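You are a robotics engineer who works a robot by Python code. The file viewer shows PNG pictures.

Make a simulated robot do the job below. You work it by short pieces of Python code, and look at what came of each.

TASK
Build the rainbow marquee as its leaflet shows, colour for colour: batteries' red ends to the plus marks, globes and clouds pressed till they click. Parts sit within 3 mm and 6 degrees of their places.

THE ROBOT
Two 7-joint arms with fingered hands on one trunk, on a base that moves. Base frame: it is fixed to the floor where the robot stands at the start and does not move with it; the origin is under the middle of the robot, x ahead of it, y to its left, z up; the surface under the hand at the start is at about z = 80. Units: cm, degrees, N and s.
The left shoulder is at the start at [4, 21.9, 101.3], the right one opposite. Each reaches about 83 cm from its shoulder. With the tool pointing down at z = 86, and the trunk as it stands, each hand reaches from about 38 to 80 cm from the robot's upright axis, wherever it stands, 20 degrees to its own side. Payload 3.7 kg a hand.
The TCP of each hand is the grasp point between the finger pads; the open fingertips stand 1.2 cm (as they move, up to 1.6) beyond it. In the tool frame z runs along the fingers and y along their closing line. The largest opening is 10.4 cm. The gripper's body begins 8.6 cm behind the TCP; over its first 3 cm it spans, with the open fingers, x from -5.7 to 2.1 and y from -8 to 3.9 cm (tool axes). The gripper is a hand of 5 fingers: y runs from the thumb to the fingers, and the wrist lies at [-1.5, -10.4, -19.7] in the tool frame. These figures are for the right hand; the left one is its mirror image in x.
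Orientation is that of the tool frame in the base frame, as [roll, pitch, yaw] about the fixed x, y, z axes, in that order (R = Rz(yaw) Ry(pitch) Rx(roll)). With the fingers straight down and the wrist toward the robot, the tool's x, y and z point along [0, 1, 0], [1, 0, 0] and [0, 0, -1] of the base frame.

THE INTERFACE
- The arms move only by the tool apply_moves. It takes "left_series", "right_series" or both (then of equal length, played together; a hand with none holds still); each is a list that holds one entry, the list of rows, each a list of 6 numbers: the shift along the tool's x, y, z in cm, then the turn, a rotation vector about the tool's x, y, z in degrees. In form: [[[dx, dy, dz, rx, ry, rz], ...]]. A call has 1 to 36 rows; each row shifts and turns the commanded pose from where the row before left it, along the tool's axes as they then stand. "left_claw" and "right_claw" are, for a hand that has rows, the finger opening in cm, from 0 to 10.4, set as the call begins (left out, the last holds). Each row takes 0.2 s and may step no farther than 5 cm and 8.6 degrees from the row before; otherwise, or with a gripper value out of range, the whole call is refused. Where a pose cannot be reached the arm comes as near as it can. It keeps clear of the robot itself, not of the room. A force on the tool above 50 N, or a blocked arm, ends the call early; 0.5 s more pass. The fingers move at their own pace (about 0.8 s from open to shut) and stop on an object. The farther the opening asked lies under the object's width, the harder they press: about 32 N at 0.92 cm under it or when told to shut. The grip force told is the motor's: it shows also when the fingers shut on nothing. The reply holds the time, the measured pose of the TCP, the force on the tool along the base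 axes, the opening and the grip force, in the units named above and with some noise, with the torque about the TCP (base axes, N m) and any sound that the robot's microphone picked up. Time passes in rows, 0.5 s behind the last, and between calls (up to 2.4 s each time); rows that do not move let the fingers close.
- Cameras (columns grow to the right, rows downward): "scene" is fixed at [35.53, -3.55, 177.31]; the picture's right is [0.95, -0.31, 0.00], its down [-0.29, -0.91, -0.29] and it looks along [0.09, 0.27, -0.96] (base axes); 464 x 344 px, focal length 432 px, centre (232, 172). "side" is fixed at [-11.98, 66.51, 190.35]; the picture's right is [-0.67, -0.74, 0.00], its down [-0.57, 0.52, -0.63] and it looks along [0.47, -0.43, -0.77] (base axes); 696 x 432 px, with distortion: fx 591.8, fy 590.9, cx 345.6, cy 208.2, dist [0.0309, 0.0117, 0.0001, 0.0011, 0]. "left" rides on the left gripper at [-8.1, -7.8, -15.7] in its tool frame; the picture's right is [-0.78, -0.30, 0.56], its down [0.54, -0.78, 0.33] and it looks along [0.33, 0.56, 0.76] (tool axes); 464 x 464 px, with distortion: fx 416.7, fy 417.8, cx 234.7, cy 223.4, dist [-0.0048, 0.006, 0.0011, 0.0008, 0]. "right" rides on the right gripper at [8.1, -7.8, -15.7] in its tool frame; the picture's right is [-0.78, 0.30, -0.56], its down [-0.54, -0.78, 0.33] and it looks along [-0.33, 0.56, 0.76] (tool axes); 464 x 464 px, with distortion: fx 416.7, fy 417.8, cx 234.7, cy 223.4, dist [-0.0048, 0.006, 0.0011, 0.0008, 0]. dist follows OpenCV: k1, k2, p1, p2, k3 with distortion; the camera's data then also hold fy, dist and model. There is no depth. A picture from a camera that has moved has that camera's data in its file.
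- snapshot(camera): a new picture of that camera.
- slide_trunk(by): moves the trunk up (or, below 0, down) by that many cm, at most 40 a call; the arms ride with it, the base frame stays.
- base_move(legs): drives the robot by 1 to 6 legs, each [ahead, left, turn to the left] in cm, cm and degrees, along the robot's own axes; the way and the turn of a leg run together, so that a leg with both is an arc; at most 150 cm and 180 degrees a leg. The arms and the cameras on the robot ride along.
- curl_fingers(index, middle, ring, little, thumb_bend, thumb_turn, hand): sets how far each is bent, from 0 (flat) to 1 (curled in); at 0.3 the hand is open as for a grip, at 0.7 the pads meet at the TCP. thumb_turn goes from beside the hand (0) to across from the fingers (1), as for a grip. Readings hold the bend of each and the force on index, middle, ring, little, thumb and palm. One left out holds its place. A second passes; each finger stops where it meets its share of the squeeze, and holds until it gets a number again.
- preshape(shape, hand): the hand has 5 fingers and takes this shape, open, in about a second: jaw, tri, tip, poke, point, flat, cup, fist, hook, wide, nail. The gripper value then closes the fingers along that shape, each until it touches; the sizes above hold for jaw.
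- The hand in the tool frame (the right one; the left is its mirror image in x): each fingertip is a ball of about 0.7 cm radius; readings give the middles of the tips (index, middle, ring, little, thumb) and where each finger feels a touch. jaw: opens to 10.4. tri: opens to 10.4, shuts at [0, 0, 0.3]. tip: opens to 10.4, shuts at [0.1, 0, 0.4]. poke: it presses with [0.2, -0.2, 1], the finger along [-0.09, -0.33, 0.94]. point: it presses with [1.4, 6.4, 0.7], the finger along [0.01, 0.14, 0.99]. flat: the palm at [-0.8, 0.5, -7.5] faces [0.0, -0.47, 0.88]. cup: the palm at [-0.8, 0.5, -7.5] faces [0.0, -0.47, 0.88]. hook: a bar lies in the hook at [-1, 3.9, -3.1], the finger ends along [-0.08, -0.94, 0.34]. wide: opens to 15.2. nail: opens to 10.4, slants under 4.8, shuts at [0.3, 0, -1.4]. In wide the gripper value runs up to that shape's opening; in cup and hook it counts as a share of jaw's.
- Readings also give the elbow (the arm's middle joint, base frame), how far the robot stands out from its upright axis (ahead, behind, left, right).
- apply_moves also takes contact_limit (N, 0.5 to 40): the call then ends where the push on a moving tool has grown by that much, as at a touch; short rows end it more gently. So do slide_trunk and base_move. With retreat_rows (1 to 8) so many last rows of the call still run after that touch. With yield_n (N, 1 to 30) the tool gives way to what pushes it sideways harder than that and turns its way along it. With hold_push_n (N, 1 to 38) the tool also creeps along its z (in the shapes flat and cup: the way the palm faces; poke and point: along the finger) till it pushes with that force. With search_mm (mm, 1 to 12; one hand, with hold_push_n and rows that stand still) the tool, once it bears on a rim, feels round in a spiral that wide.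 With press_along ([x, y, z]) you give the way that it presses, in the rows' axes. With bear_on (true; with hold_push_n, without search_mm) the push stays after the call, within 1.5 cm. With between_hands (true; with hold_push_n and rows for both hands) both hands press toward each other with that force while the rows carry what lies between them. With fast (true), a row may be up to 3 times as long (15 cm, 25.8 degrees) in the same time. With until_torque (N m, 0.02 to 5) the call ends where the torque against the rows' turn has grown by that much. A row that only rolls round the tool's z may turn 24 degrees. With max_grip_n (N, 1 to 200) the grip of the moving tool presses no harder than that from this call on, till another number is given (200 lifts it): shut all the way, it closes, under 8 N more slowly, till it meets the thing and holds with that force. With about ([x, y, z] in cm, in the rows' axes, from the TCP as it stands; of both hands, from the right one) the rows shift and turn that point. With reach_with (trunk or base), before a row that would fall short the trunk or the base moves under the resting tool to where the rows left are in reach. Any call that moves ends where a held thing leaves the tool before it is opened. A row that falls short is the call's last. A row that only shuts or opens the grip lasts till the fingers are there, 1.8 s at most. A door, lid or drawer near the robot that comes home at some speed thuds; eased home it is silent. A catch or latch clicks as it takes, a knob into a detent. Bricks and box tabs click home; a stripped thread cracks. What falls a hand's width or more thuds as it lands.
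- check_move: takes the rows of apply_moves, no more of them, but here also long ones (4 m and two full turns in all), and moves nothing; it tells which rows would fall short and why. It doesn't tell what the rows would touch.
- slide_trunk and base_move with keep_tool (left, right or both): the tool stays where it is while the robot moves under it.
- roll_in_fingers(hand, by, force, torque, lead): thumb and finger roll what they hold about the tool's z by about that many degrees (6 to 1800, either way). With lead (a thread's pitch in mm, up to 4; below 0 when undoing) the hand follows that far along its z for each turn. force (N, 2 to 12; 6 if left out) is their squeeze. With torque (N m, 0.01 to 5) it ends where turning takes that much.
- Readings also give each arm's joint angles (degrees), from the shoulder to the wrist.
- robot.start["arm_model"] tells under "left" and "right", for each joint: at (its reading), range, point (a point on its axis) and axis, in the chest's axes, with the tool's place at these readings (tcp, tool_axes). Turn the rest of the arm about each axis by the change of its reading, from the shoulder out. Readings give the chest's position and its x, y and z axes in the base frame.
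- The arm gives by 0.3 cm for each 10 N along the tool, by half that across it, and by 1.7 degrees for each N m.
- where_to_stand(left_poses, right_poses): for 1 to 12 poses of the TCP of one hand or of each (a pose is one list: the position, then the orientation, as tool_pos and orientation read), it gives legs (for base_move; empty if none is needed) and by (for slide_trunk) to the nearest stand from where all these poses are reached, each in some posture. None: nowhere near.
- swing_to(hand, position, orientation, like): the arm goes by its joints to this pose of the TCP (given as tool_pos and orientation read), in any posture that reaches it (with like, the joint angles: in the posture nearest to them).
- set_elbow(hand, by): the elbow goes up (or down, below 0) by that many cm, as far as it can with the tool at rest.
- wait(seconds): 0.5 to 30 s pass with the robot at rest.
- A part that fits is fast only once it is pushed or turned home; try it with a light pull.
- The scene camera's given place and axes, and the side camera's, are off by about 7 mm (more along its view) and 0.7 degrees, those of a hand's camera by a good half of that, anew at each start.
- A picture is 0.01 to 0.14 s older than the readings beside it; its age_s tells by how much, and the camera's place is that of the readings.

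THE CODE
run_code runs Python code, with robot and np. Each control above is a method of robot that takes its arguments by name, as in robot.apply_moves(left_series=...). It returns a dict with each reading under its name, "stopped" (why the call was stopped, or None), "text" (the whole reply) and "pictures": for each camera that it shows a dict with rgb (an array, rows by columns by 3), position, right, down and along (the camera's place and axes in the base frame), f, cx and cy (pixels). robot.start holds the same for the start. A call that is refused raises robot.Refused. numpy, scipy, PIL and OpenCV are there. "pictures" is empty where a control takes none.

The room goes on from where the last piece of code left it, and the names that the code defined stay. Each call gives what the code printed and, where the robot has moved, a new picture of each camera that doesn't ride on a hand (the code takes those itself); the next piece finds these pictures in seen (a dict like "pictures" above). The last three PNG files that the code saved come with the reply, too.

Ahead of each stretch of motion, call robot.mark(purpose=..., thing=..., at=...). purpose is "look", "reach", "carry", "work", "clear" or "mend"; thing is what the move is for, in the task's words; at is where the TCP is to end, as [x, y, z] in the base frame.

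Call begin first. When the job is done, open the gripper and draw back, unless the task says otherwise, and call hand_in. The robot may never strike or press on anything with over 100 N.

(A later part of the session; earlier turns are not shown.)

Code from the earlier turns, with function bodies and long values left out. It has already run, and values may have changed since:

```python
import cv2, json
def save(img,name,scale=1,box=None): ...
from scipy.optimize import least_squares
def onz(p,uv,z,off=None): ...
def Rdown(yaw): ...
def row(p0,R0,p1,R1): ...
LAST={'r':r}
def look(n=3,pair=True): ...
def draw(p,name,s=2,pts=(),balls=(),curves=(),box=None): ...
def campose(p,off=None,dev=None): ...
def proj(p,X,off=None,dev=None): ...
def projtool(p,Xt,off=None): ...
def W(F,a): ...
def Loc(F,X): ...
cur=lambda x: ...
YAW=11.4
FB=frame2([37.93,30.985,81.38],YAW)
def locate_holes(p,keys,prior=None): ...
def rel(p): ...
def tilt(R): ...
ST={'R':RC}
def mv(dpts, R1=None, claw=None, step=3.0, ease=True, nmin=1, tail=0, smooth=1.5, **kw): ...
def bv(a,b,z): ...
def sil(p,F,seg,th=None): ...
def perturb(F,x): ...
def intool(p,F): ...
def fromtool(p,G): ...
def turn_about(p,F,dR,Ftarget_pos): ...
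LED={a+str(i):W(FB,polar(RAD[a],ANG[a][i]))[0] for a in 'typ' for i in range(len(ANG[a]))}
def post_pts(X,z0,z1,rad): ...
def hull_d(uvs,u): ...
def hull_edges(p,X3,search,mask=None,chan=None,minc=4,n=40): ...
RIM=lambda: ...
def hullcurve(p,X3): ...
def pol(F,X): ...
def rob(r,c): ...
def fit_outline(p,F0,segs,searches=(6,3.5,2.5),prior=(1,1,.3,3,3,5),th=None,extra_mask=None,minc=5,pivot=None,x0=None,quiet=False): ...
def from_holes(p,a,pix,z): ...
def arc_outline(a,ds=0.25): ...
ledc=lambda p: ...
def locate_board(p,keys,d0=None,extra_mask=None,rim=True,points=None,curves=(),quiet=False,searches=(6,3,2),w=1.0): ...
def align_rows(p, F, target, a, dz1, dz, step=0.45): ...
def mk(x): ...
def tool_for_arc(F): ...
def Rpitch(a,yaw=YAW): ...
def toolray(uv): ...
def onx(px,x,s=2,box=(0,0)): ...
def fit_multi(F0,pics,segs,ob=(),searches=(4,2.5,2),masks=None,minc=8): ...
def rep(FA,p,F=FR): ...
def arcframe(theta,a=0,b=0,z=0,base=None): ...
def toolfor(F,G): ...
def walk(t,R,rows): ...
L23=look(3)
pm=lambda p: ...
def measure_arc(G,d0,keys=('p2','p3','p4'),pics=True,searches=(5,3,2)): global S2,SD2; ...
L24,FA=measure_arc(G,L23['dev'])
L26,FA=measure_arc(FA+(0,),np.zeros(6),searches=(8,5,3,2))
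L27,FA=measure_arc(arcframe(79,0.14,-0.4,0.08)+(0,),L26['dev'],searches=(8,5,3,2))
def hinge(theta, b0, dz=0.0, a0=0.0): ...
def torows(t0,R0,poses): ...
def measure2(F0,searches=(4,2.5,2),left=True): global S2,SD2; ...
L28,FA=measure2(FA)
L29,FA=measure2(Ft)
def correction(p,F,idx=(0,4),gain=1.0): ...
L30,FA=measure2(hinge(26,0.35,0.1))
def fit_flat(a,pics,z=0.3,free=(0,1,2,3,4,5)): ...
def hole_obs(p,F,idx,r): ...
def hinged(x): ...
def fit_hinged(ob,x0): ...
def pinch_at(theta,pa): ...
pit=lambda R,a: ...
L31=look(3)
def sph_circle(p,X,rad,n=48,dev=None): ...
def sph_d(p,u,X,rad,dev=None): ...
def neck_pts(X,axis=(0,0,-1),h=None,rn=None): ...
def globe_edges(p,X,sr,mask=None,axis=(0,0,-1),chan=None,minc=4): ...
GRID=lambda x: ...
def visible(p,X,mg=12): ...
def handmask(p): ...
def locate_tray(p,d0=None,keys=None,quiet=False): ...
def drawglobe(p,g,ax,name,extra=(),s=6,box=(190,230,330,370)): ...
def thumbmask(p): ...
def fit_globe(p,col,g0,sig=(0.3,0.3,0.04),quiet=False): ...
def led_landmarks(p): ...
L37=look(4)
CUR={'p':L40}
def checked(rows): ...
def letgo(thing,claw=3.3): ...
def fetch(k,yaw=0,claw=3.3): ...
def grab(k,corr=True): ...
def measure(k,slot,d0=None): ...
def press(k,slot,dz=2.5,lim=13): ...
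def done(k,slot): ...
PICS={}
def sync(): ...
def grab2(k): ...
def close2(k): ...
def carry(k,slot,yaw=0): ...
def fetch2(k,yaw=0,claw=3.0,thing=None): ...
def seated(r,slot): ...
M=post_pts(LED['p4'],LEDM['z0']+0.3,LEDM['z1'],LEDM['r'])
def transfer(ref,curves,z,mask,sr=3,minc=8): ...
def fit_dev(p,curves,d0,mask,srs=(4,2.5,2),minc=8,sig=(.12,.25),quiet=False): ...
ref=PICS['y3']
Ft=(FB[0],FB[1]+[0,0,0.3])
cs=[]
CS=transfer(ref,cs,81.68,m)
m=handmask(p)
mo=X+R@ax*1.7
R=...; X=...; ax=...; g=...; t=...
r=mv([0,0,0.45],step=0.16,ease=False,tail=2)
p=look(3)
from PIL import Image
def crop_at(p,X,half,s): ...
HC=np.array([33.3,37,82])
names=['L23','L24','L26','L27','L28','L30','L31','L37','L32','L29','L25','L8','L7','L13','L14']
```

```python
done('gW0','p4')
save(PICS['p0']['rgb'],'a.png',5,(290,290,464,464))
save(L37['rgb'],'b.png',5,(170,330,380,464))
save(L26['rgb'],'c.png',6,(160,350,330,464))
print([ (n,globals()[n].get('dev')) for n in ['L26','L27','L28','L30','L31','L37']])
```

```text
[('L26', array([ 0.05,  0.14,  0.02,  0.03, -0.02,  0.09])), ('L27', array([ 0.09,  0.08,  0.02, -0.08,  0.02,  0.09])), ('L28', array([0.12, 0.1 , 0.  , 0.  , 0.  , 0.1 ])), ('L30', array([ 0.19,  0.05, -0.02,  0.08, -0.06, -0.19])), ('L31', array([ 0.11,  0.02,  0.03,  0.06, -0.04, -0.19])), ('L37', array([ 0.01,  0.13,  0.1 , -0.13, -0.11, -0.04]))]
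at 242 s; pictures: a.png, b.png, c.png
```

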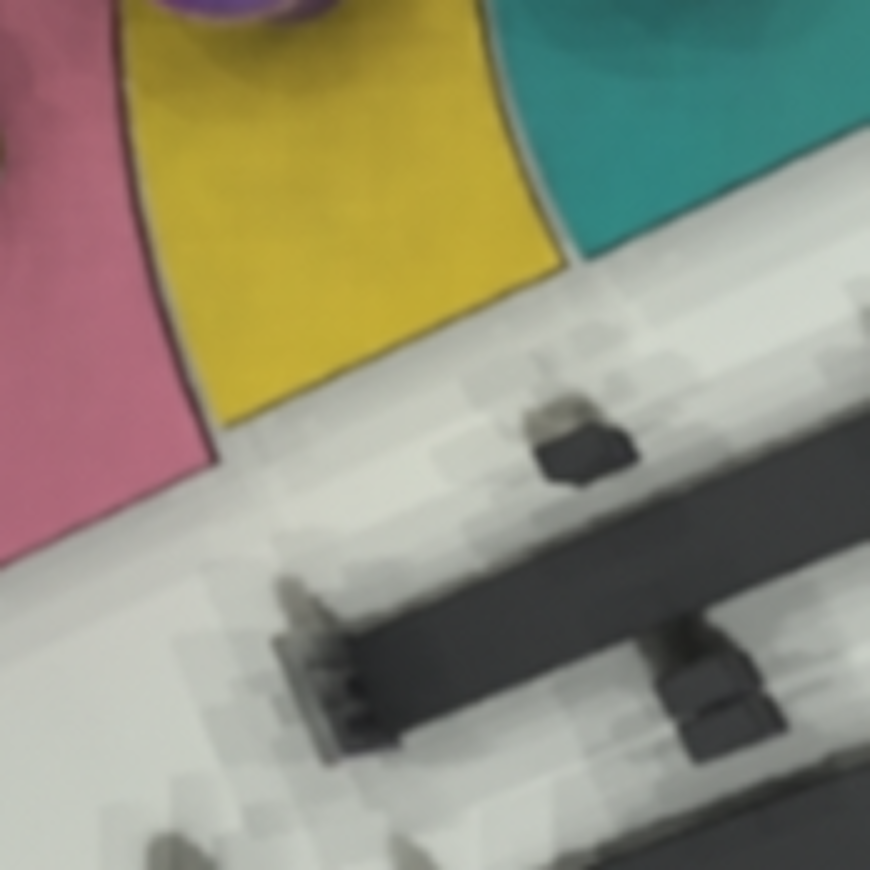

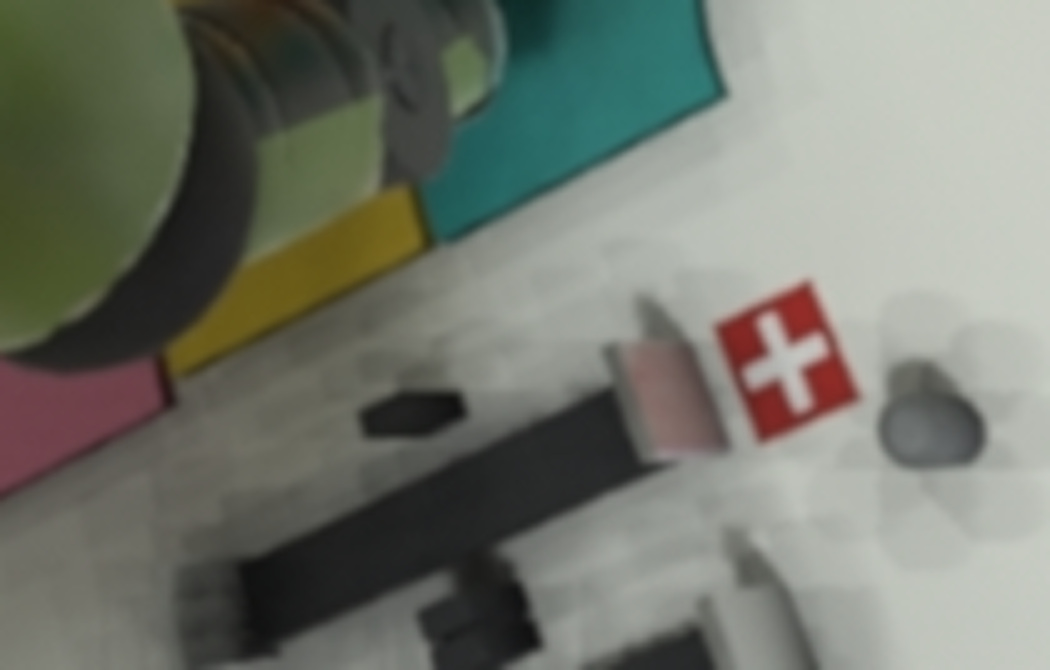

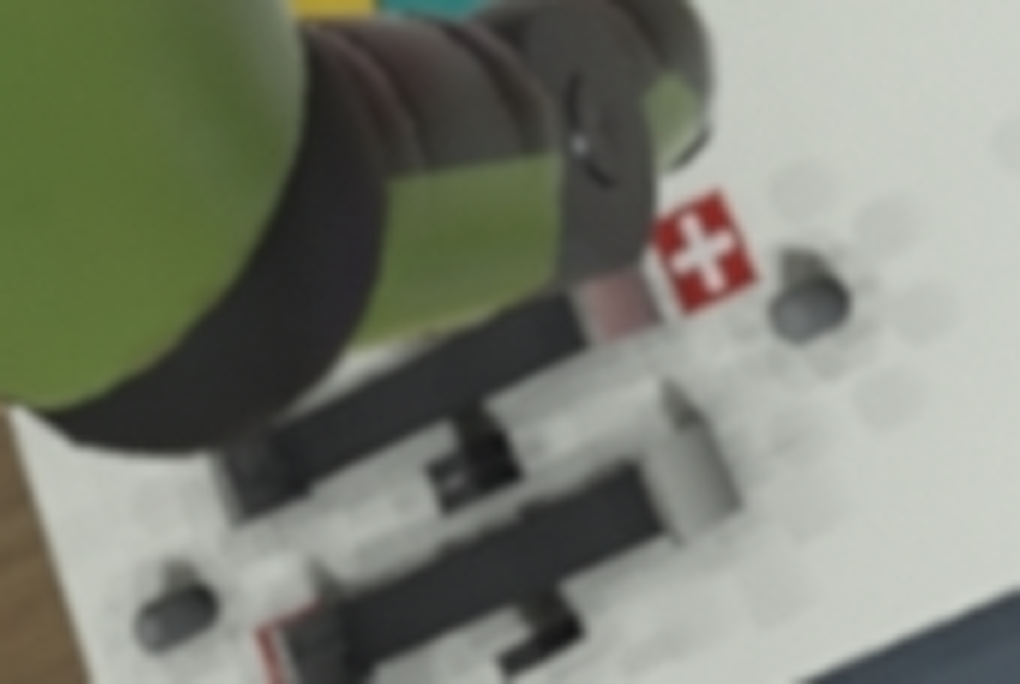

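```python
def ortho(p,F,a0,a1,b0,b1,z,s=60,grid=True):
    A,B=np.meshgrid(np.arange(a0,a1,1/s),np.arange(b1,b0,-1/s)); X=W(F,np.c_[A.ravel(),B.ravel(),np.full(A.size,z)]); u=proj(p,X).reshape(A.shape+(2,)).astype(np.float32)
    im=cv2.remap(np.clip(p['rgbf'],0,255).astype(np.uint8),u[...,0],u[...,1],cv2.INTER_CUBIC).copy()
    if grid:
        for a in range(int(np.ceil(a0)),int(np.floor(a1))+1):
            for b in range(int(np.ceil(b0)),int(np.floor(b1))+1):
                c=(int((a-a0)*s),int((b1-b)*s)); cv2.circle(im,c,1,(0,255,255),-1)
                if b==int(np.ceil(b0)): cv2.putText(im,str(a),(c[0]-8,im.shape[0]-4),0,0.4,(0,0,255),1)
                if a==int(np.ceil(a0)): cv2.putText(im,str(b),(2,c[1]+4),0,0.4,(0,0,255),1)
    return im
ims=[ortho(q,FB,-12.2,0.2,-6.7,0.2,0.0,48) for q in [L26,L27,L28,L30,L37,PICS['p0']]]
Image.fromarray(np.vstack([np.hstack(ims[0:2]),np.hstack(ims[2:4]),np.hstack(ims[4:6])])).save('a.png')
for q in [L26,L27,L28,L30,L37,PICS['p0']]: print(Loc(FB,campose(q)[1]))
ims=[ortho(q,FB,-12.2,0.2,-6.7,0.2,0.0,48) for q in [L23,L24,L29,L31,PICS['sideA'],PICS['sceneA']]]
Image.fromarray(np.vstack([np.hstack(ims[0:2]),np.hstack(ims[2:4]),np.hstack(ims[4:6])])).save('b.png')
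```

```text
[[10.45 -3.75 28.21]]
[[10.3  -3.07 28.29]]
[[10.28 14.13 25.09]]
[[10.57 19.98 20.  ]]
[[ 4.23 -5.41 19.48]]
[[-3.35 -3.79 19.55]]
at 242 s; pictures: a.png, b.png
```

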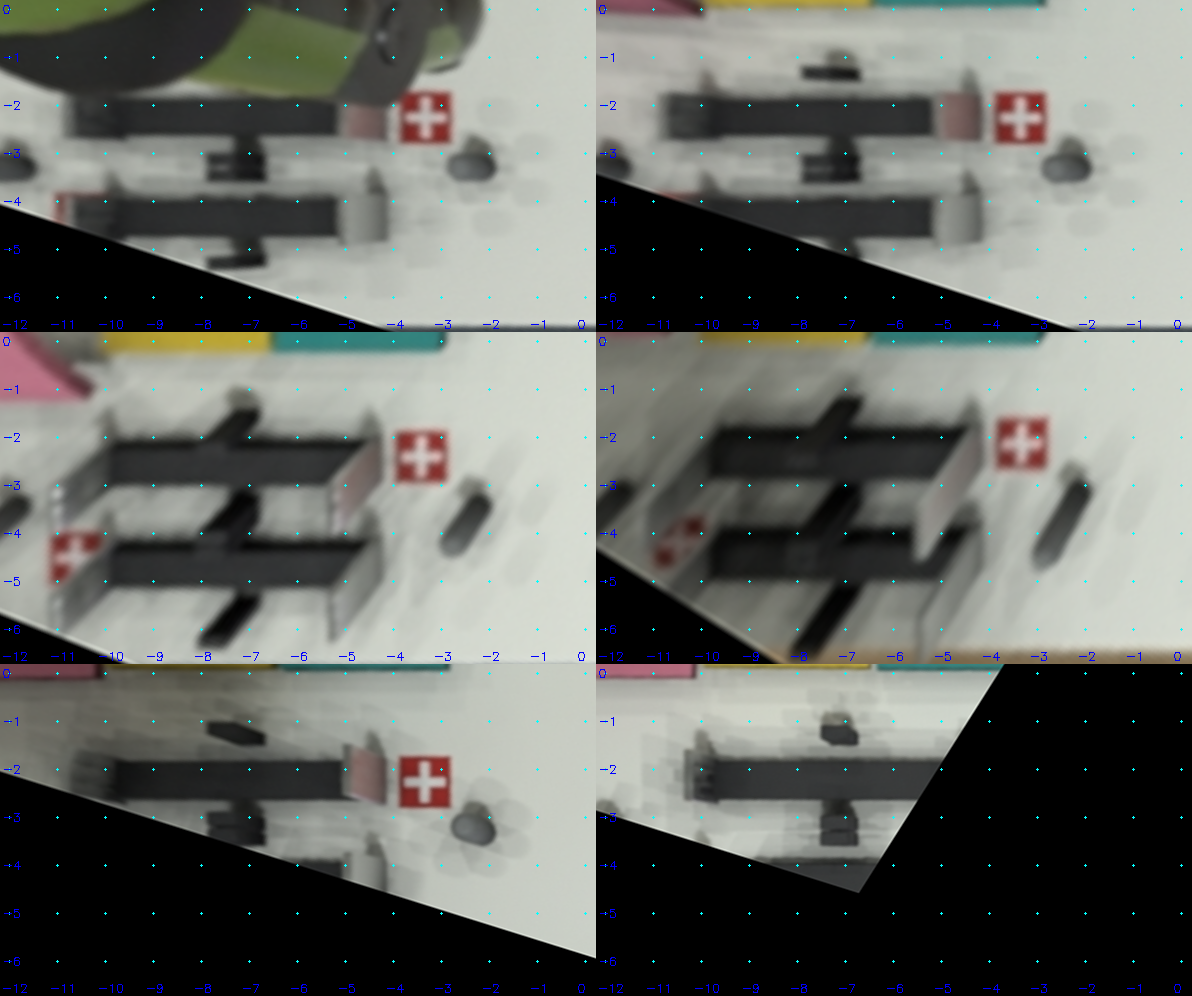

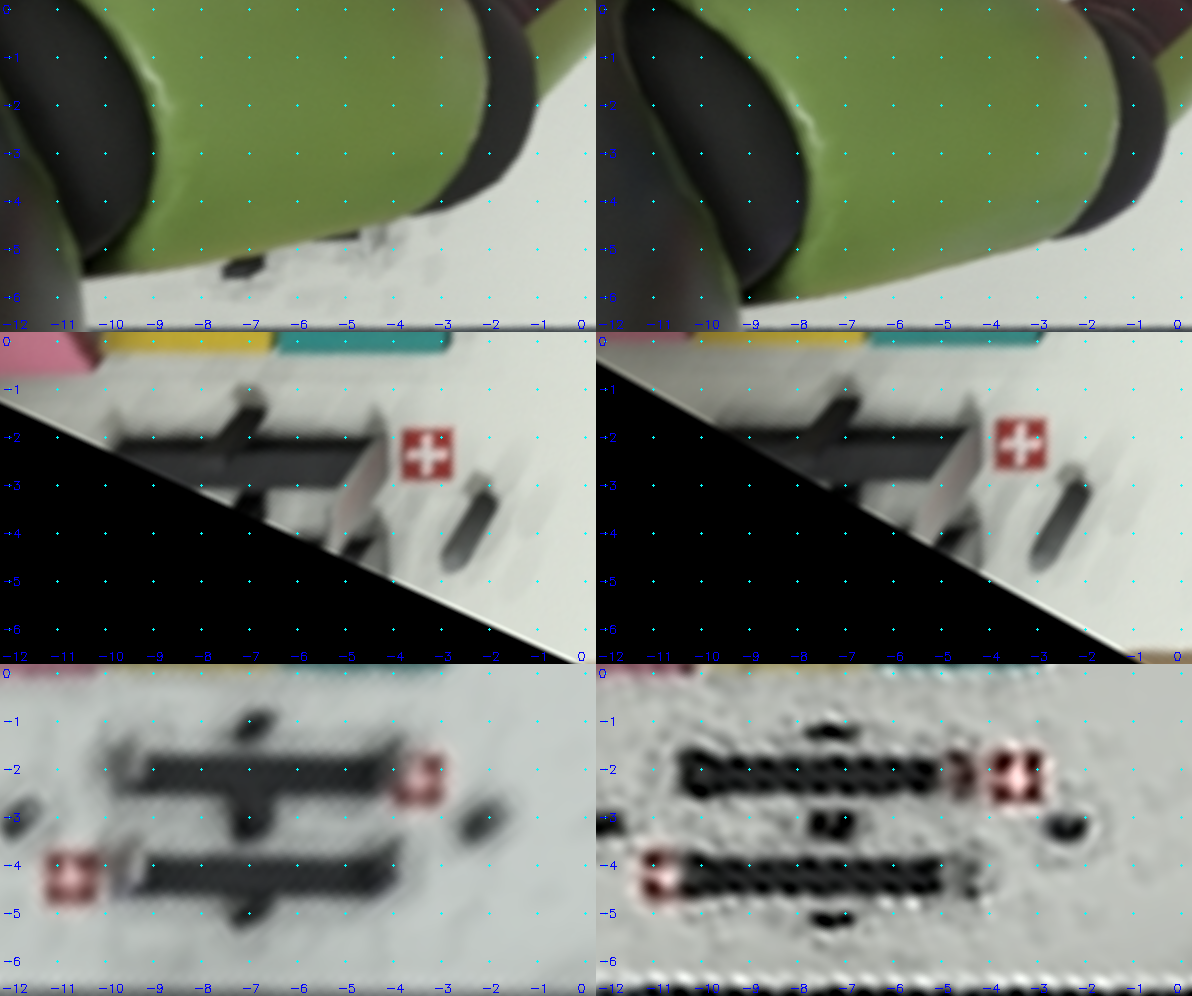

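```python
save(PICS['hP3']['rgb'],'a.png',6,(305,45,464,200)); save(PICS['hW2']['rgb'],'b.png',7,(245,105,385,245))
def cyl_pts(c,ax,L,r,n=24):
    ax=np.array(ax,float); ax/=np.linalg.norm(ax); u=np.cross(ax,[0,0,1.]); u/=np.linalg.norm(u); v=np.cross(ax,u); a=np.linspace(0,2*np.pi,n,endpoint=False)
    ring=r*(np.outer(np.cos(a),u)+np.outer(np.sin(a),v)); return np.vstack([c+ax*L/2+ring,c-ax*L/2+ring])
BP=[PICS[k] for k in ['hW2','cW2','hW1','cW1','hP3','cP3','hW3','hO1','hP2','cP2','hO2']]
q=PICS['hP3']
for uv in [(337,116),(402,68),(352,158),(430,104)]: print(onz(q,uv,81.05),Loc(FB,onz(q,uv,81.05)))
```

```text
[[57.91  3.15 81.05]] [[31.24 14.08 -0.33]]
[[58.72 -0.81 81.05]] [[35.27 14.1  -0.33]]
[[54.89  3.12 81.05]] [[30.67 11.12 -0.33]]
[[55.79 -1.21 81.05]] [[35.09 11.15 -0.33]]
at 242 s; pictures: a.png, b.png
```

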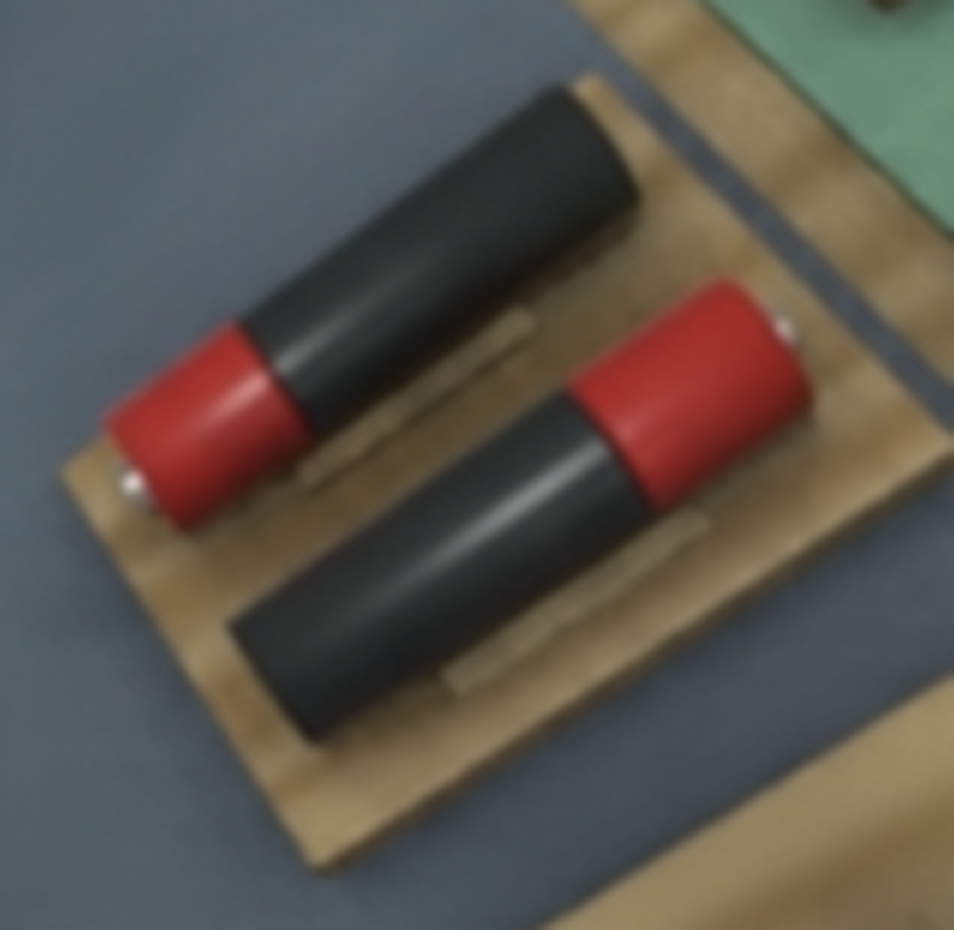

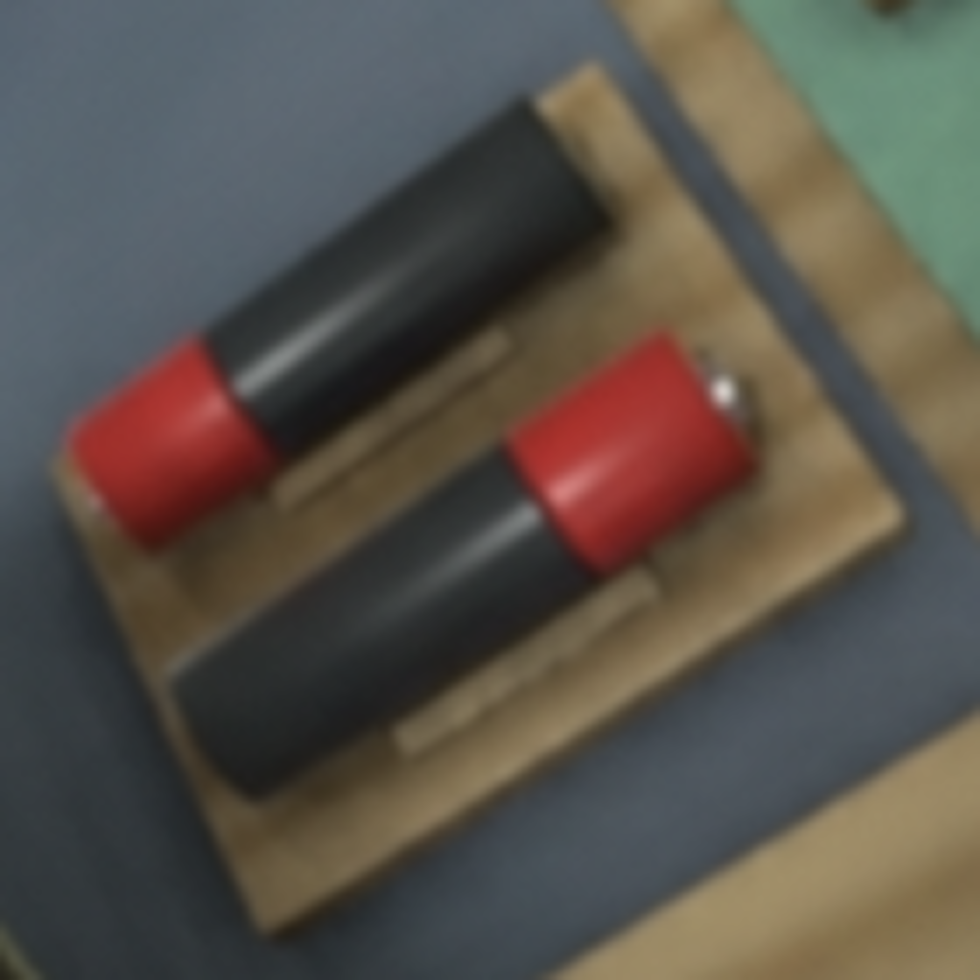

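```python
AV=bv(1,0,0); BV=bv(0,1,0)
def bat(x,j): # x: a,b0,b1,z,L,r,yaw
    c=W(FB,np.array([[x[0]+(x[7] if j else -x[7]),x[1+j],x[3]]]))[0]; an=np.radians(x[6]); return cyl_pts(c,AV*np.cos(an)+BV*np.sin(an),x[4],x[5])
x=np.array([33.0,11.2,14.0,-0.33,5.0,0.72,0,0])
for sr in(7,4,2.5):
    E=[]
    for ip,q in enumerate(BP):
        m=handmask(q)
        for j in(0,1):
            e=hull_edges(q,bat(x,j),sr,m,None,minc=6,n=60)
            if len(e)>15: E.append((ip,j,e))
    def f(y):
        r=[hull_d(proj(BP[ip],bat(y[:8],j))+y[8+2*ip:10+2*ip],e) for ip,j,e in E]
        return np.r_[rob(np.concatenate(r),0.5 if sr<5 else 2),y[8:]/1.0*2]
    s=least_squares(f,np.r_[x,np.zeros(2*len(BP))]); x=s.x[:8]
print(x,np.median(np.abs(s.fun)),s.x[8:].reshape(-1,2).round(1).tolist())
XB=x.copy()
draw(PICS['hP3'],'a.png',6,box=(305,45,464,200),curves=[hullcurve(PICS['hP3'],bat(x,j)) for j in(0,1)])
draw(PICS['hO2'],'b.png',8,box=(130,80,230,180),curves=[hullcurve(PICS['hO2'],bat(x,j)) for j in(0,1)])
```

```text
[32.98 11.28 14.1  -0.6   4.74  0.7  -0.1   0.05] 0.23005974723956085 [[0.6, 1.1], [0.9, 1.5], [0.5, 0.1], [0.5, 0.7], [-0.9, -0.2], [-1.2, -1.3], [0.4, 0.0], [-0.2, -1.0], [0.1, -0.8], [-0.4, -0.2], [0.0, 0.1]]
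at 242 s; pictures: a.png, b.png
```

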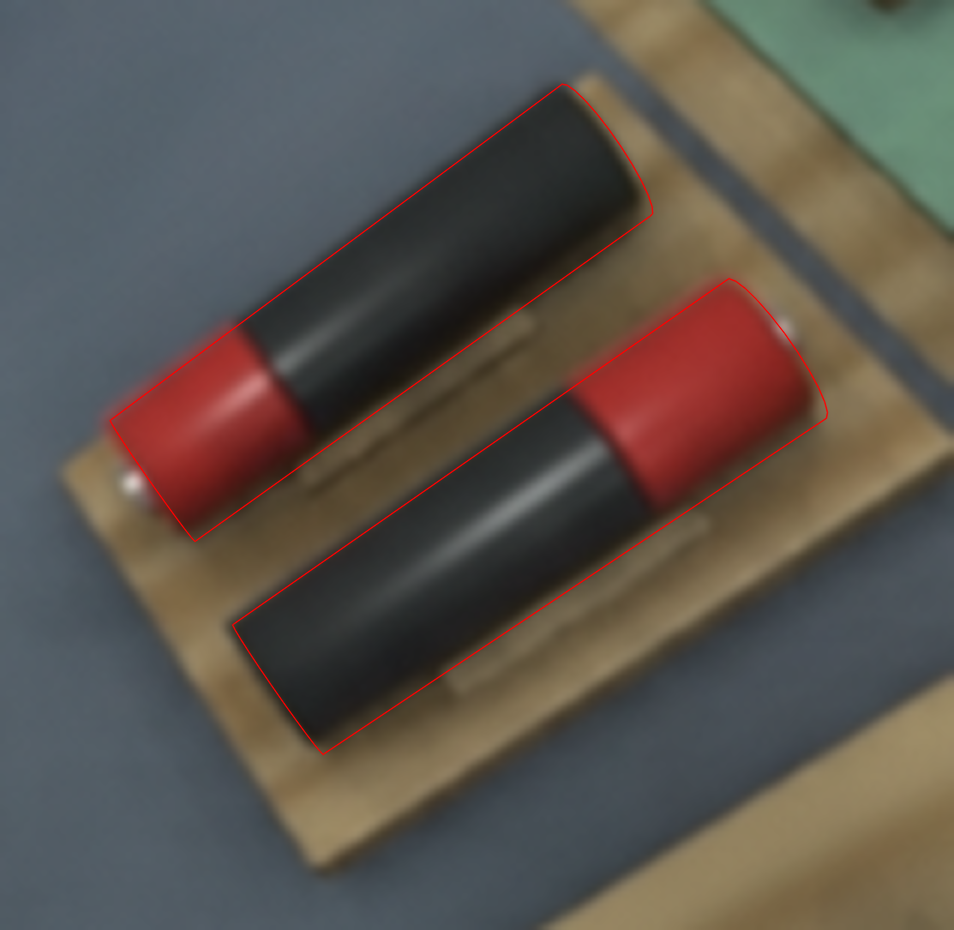

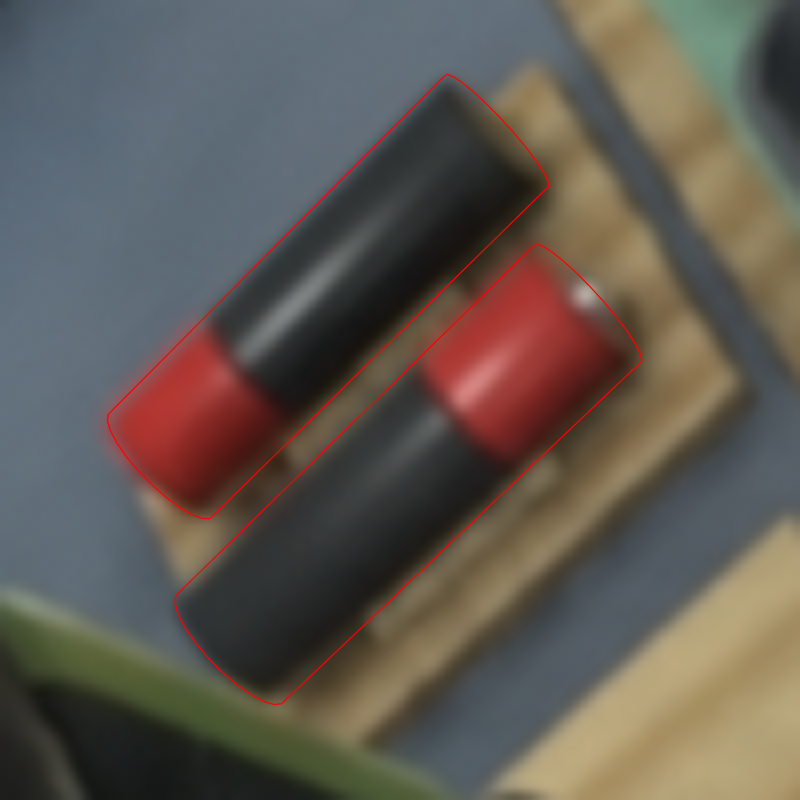

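```python
def backtool(p,uv,x):
    s=least_squares(lambda y:(projtool(p,np.array([[x,y[0],y[1]]]))[0]-uv),np.zeros(2)); return np.r_[x,s.x]
for nm,pts in [('cP3',None),('hP3',None)]:
    q=PICS[nm]; print(nm,q['tips'].round(2).tolist())
    im=Image.fromarray(np.clip((q['rgbf']/255)**0.6*255,0,255).astype(np.uint8)).crop((120,150,300,410)).resize((720,1040),Image.BICUBIC)
    a=np.array(im)
    for t in q['tips'][[0,1,4]]:
        u=projtool(q,t[None])[0]; c=((u+0.5-[120,150])*4).astype(int); rr=417*0.7/np.linalg.norm(t-[-8.1,-7.8,-15.7])*4; cv2.circle(a,tuple(map(int,c)),int(rr),(0,255,255),1)
    Image.fromarray(a).save(nm+'.png')
```

```text
cP3 [[-0.91, 1.38, 0.41], [0.91, 1.03, 0.37], [2.41, -0.61, -6.4], [3.59, -0.69, -6.93], [0.01, -1.4, 0.37]]
hP3 [[-0.9, 2.24, 0.42], [0.9, 2.17, 0.39], [2.51, -0.68, -5.61], [3.62, -0.77, -6.27], [-0.01, -2.29, 0.37]]
at 242 s; pictures: cP3.png, hP3.png
```

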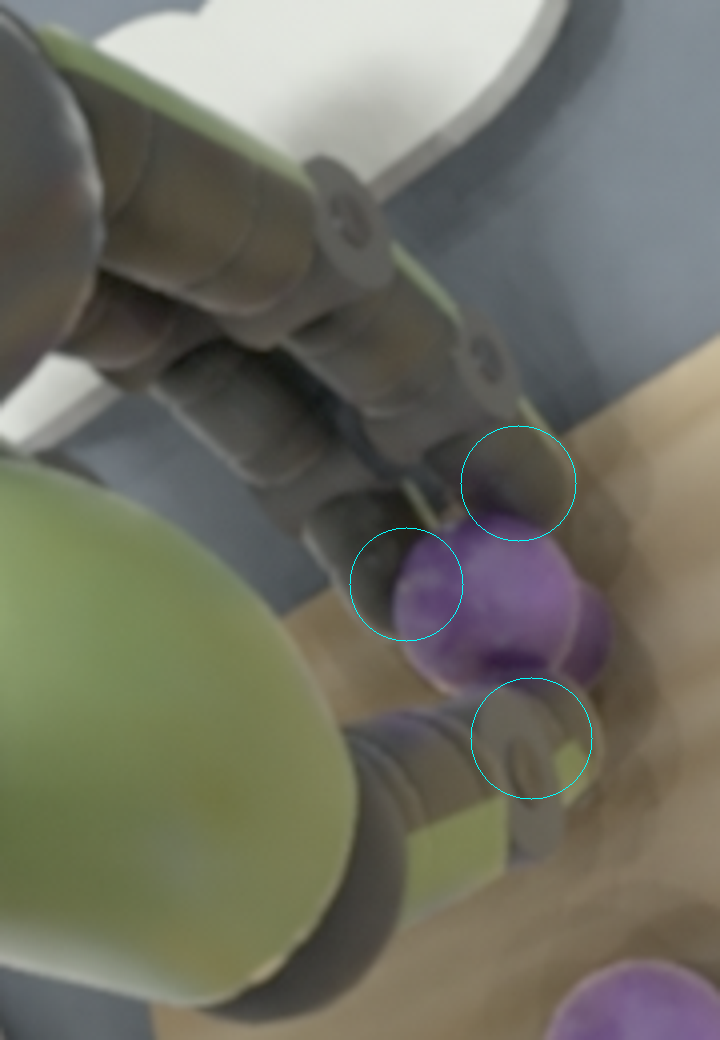

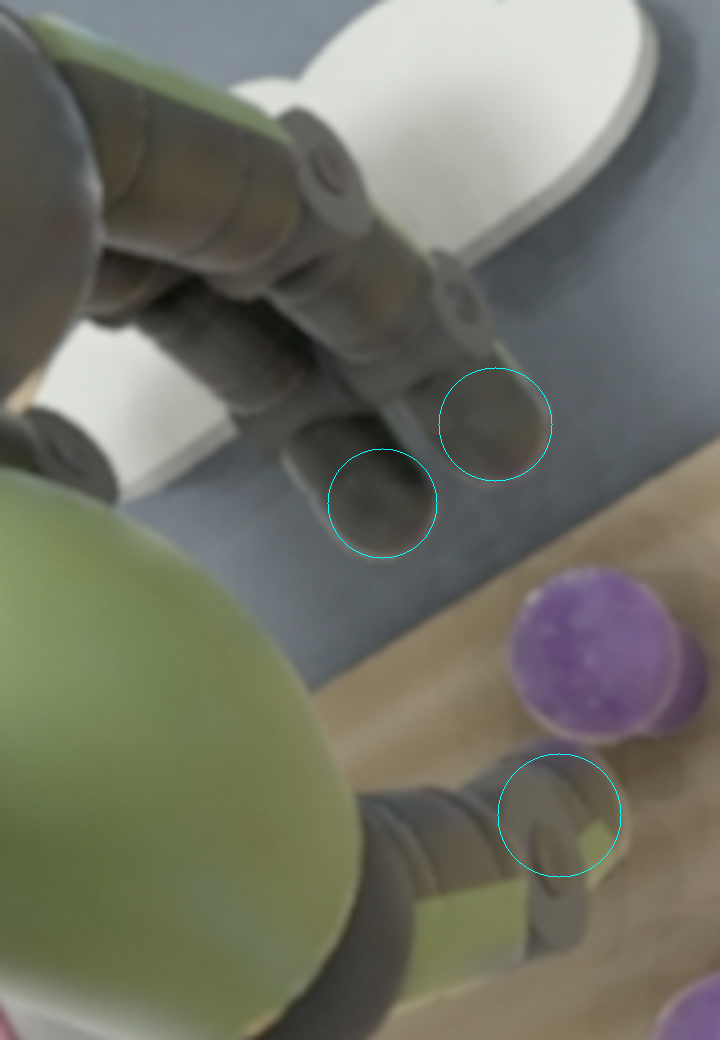

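```python
B=lambda u:np.array(u)/4+[120,150]-0.5
for nm,dip,pip,ip in [('cP3',(487,358),(348,219),(524,775)),('hP3',(461,300),(330,168),(546,858))]:
    q=PICS[nm]
    for xs in(-1.55,-1.75): print(nm,xs,'tip',q['tips'][0].round(2),'DIP',backtool(q,B(dip),xs),'PIP',backtool(q,B(pip),xs-0.05))
    for xs in(-0.7,-1.0,-1.4): print('  thumb',q['tips'][4].round(2),backtool(q,B(ip),xs))
```

```text
cP3 -1.55 tip [-0.91  1.38  0.41] DIP [-1.55  2.42 -0.58] PIP [-1.6   3.42 -2.83]
cP3 -1.75 tip [-0.91  1.38  0.41] DIP [-1.75  2.12 -1.04] PIP [-1.8   3.08 -3.21]
  thumb [ 0.01 -1.4   0.37] [-0.7  -2.38 -1.41]
  thumb [ 0.01 -1.4   0.37] [-1.   -2.59 -1.98]
  thumb [ 0.01 -1.4   0.37] [-1.4  -2.87 -2.74]
hP3 -1.55 tip [-0.9   2.24  0.42] DIP [-1.55  3.24 -0.68] PIP [-1.6   4.16 -2.83]
hP3 -1.75 tip [-0.9   2.24  0.42] DIP [-1.75  2.91 -1.13] PIP [-1.8   3.8  -3.22]
  thumb [-0.01 -2.29  0.37] [-0.7  -3.22 -1.53]
  thumb [-0.01 -2.29  0.37] [-1.  -3.4 -2.1]
  thumb [-0.01 -2.29  0.37] [-1.4  -3.63 -2.85]
at 242 s; pictures: none, as the robot has not moved
```

```python
def boxp(a0,a1,b0,b1,z0,z1): return np.array([[a,b,z] for a in(a0,a1) for b in(b0,b1) for z in(z0,z1)])
HM=dict(a=-7.0,b=-3.3,sp=1.05,sw=0.4,sh=0.3,sl=2.65,pi=0.77,po=1.0,pl=0.3,ph=1.0,plus=3.63,ps=0.52,pt=0.15,pw=0.5,plh=1.5,peg=4.9,pr=0.3,pegh=1.4)
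def holder(h):
    o={}
    for j,sg in(('f',1),('n',-1)):
        b=h['b']+sg*h['sp']; a=h['a']
        o['strip'+j]=boxp(a-h['sl'],a+h['sl'],b-h['sw'],b+h['sw'],0,h['sh'])
        for k,s in(('F',1),('N',-1)): o['post'+j+k]=boxp(a-h['pl'],a+h['pl'],b+s*h['pi'],b+s*h['po'],0,h['ph'])
        for k,s in(('R',1),('L',-1)): o['plate'+j+k]=boxp(a+s*h['sl'],a+s*(h['sl']+h['pt']),b-h['pw'],b+h['pw'],0,h['plh'])
        o['plus'+j]=boxp(a+sg*h['plus']-h['ps'],a+sg*h['plus']+h['ps'],b-h['ps'],b+h['ps'],0.0,0.01)
    for k,s in(('R',1),('L',-1)): o['peg'+k]=post_pts([h['a']+s*h['peg'],h['b']],0,h['pegh'],h['pr'])[::2]
    return {k:W(FB,v) for k,v in o.items()}
def polymask(p,X,grow=0):
    m=np.zeros(p['rgbf'].shape[:2],np.uint8); cv2.fillConvexPoly(m,cv2.convexHull((np.clip(proj(p,X),-2000,2000)*8).astype(np.int32)),1,shift=3)
    return cv2.dilate(m,np.ones((2*grow+1,)*2,np.uint8)) if grow else m
def holder_edges(p,H,sr,base,keys=None):
    ms={k:polymask(p,v,2) for k,v in H.items()}; out=[]
    for k,v in H.items():
        if keys and not any(k.startswith(s) for s in keys): continue
        u=proj(p,v)
        if u[:,0].max()<0 or u[:,0].min()>464 or u[:,1].min()>464 or u[:,1].max()<0: continue
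        m=base.copy()
        for j in H:
            if j!=k: m|=ms[j]
        ch=[0,.5,.5] if k.startswith('plus') else [.33,.33,.33]
        e=hull_edges(p,v,sr,m,ch,minc=6 if not k.startswith('plate') else 4,n=70 if k.startswith('strip') else 36)
        if len(e)>3: out.append((k,e))
    return out
HPICS=[L26,L27,L28,L30,L31,L37,PICS['p0']]; hk=list(HM); hx=np.array([HM[k] for k in hk]); D0=[q['dev'].copy() for q in HPICS]; dv=np.zeros((len(HPICS),3))
for sr in(4,2.5,2):
    H=holder(dict(zip(hk,hx))); E=[]
    for ip,q in enumerate(HPICS):
        q['dev']=D0[ip]+np.r_[dv[ip],0,0,0]; E+=[(ip,k,e) for k,e in holder_edges(q,H,sr,handmask(q))]
    h0=np.array([HM[k] for k in hk])
    def f(y):
        H=holder(dict(zip(hk,y[:len(hk)]))); d=y[len(hk):].reshape(-1,3)
        r=[hull_d(proj(HPICS[ip],H[k],dev=D0[ip]+np.r_[d[ip],0,0,0]),e) for ip,k,e in E]
        return np.r_[rob(np.concatenate(r),0.5 if sr<3 else 1.2),(y[:len(hk)]-h0)/0.15,d.ravel()/0.06]
    s=least_squares(f,np.r_[hx,dv.ravel()],max_nfev=15); hx=s.x[:len(hk)]; dv=s.x[len(hk):].reshape(-1,3)
HM2=dict(zip(hk,hx.round(3))); print({k:float(v) for k,v in HM2.items()},dv.round(2).tolist(),np.median(np.abs(s.fun)))
for ip,q in enumerate(HPICS): q['dev']=D0[ip]+np.r_[dv[ip],0,0,0]
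H=holder(HM2)
for q,n,bx in[(L37,'a.png',(170,330,380,464)),(PICS['p0'],'b.png',(290,330,464,464)),(L28,'c.png',(170,350,350,464))]: draw(q,n,6,box=bx,curves=[hullcurve(q,v) for v in H.values()])
```

```text
{'a': -6.976, 'b': -3.292, 'sp': 1.048, 'sw': 0.395, 'sh': 0.315, 'sl': 2.595, 'pi': 0.755, 'po': 1.003, 'pl': 0.267, 'ph': 1.089, 'plus': 3.594, 'ps': 0.529, 'pt': 0.209, 'pw': 0.457, 'plh': 1.53, 'peg': 4.783, 'pr': 0.287, 'pegh': 1.221} [[-0.01, 0.03, 0.02], [-0.0, 0.01, 0.02], [0.1, 0.01, -0.07], [-0.04, -0.01, 0.07], [-0.05, -0.03, 0.05], [-0.0, 0.02, 0.01], [-0.0, -0.04, -0.04]] 0.1752422941782064
at 242 s; pictures: a.png, b.png, c.png
```

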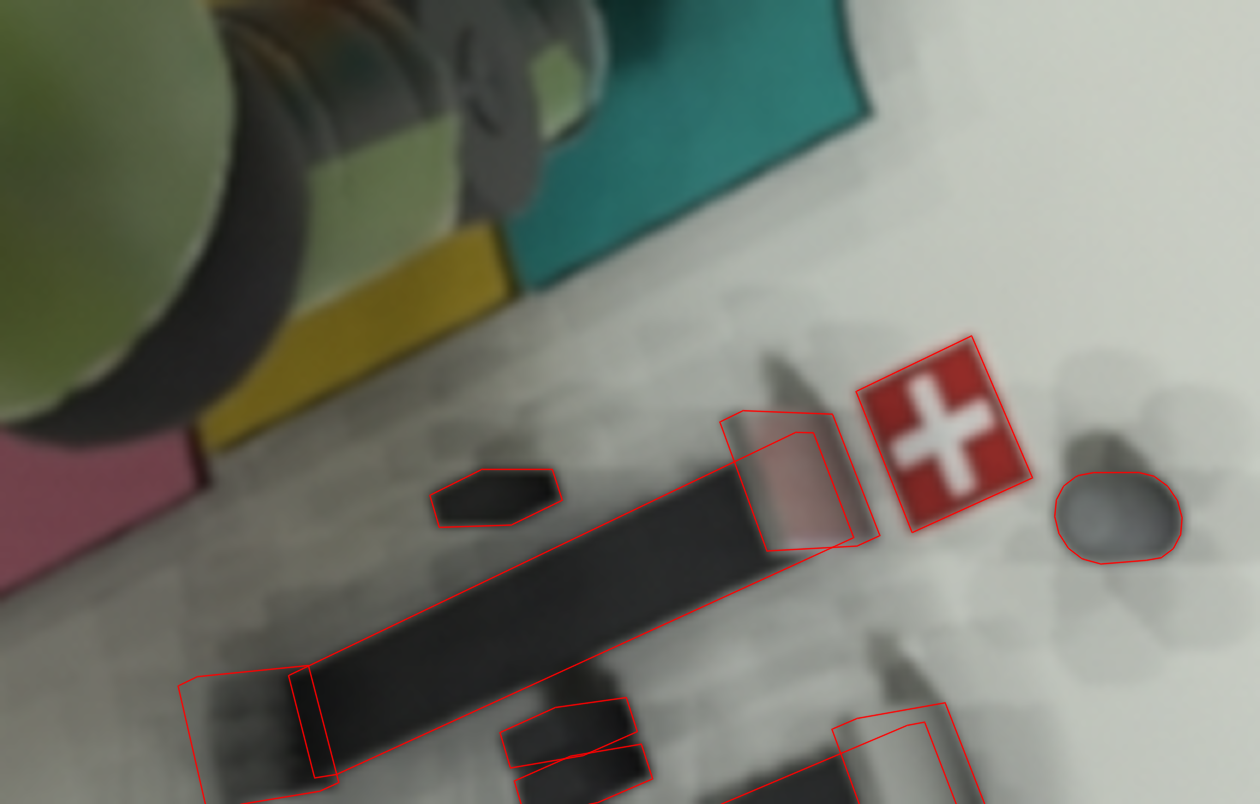

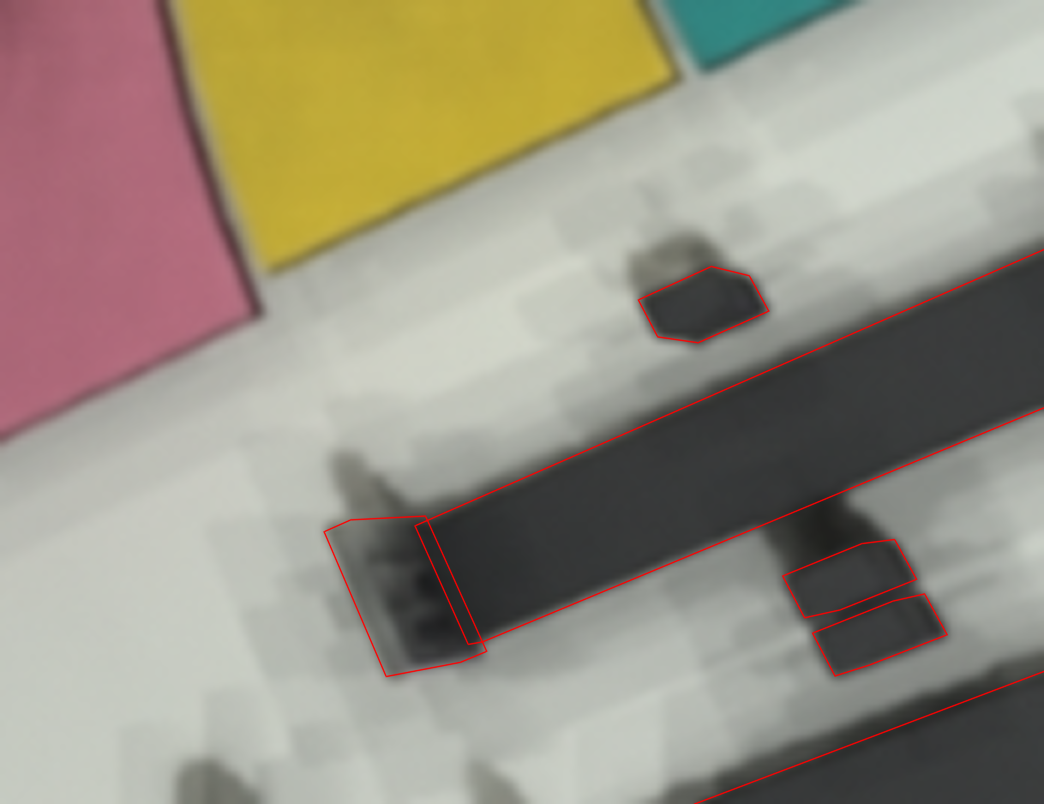

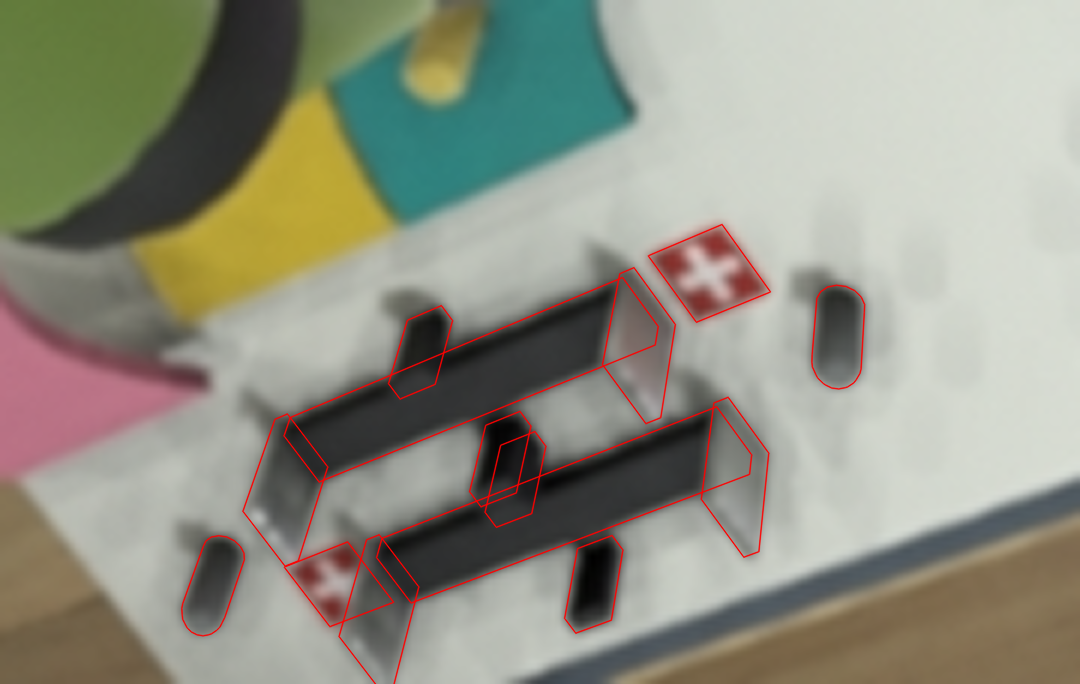

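```python
HM2['b']=-3.3; H=holder(HM2)
RB_=Rdown(YAW); 
for sg in(1,-1):
    R_=pit(RB_,sg*11); print(sg,'tool z in board axes',FB[0].T@R_[:,2],'tool y',FB[0].T@R_[:,1])
RT=[pit(RB_,sg*11) for sg in(1,-1) if (FB[0].T@pit(RB_,sg*11)[:,2])[1]>0][0]
BC={'n':W(FB,np.array([[32.93,11.28,-0.52]]))[0],'f':W(FB,np.array([[33.03,14.1,-0.52]]))[0]}
BOFF=np.array([-0.9,0.17,0.79])
SLOT={'f':W(FB,np.array([[HM2['a'],-3.3+1.05,1.015]]))[0],'n':W(FB,np.array([[HM2['a'],-3.3-1.05,1.015]]))[0]}
t0=np.array(LAST['r']['left_tool_pos']); R0=ST['R']
tA=BC['n']-RT@BOFF; tS=SLOT['f']-RT@BOFF; tB=BC['f']-RT@BOFF; tS2=SLOT['n']-RT@BOFF; print(tA,tS,tB,tS2)
seq=[(t0+[0,0,3],R0),(tA+[0,0,3],RT),(tA,RT),(tA+[0,0,6],RT),(tS+[0,0,4],RT),(tS,RT),(tS+[0,0,4],RT),(tB+[0,0,5],RT),(tB,RT),(tB+[0,0,6],RT),(tS2+[0,0,4],RT),(tS2,RT)]
rows=[];pp,RR=t0,R0
for q,Rq in seq: rows.append([float(v) for v in row(pp,RR,q,Rq)]); pp,RR=q,Rq
print(robot.check_move(left_series=[rows])['text'][:900])
```

```text
1 tool z in board axes [ 0.   -0.19 -0.98] tool y [ 0.    0.98 -0.19]
-1 tool z in board axes [-0.    0.19 -0.98] tool y [0.   0.98 0.19]
[55.01  1.75 81.6 ] [33.86 38.2  83.14] [57.79  2.21 81.6 ] [31.8  37.78 83.14]
every row is in reach
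left fingertips at the last pose, as now bent (base frame): [[33.4, 37.2, 82.8], [33.0, 38.9, 82.9], [29.7, 39.9, 89.3], [29.2, 41.0, 89.7], [30.6, 37.5, 82.4]]
at 242 s; pictures: scene, side
```

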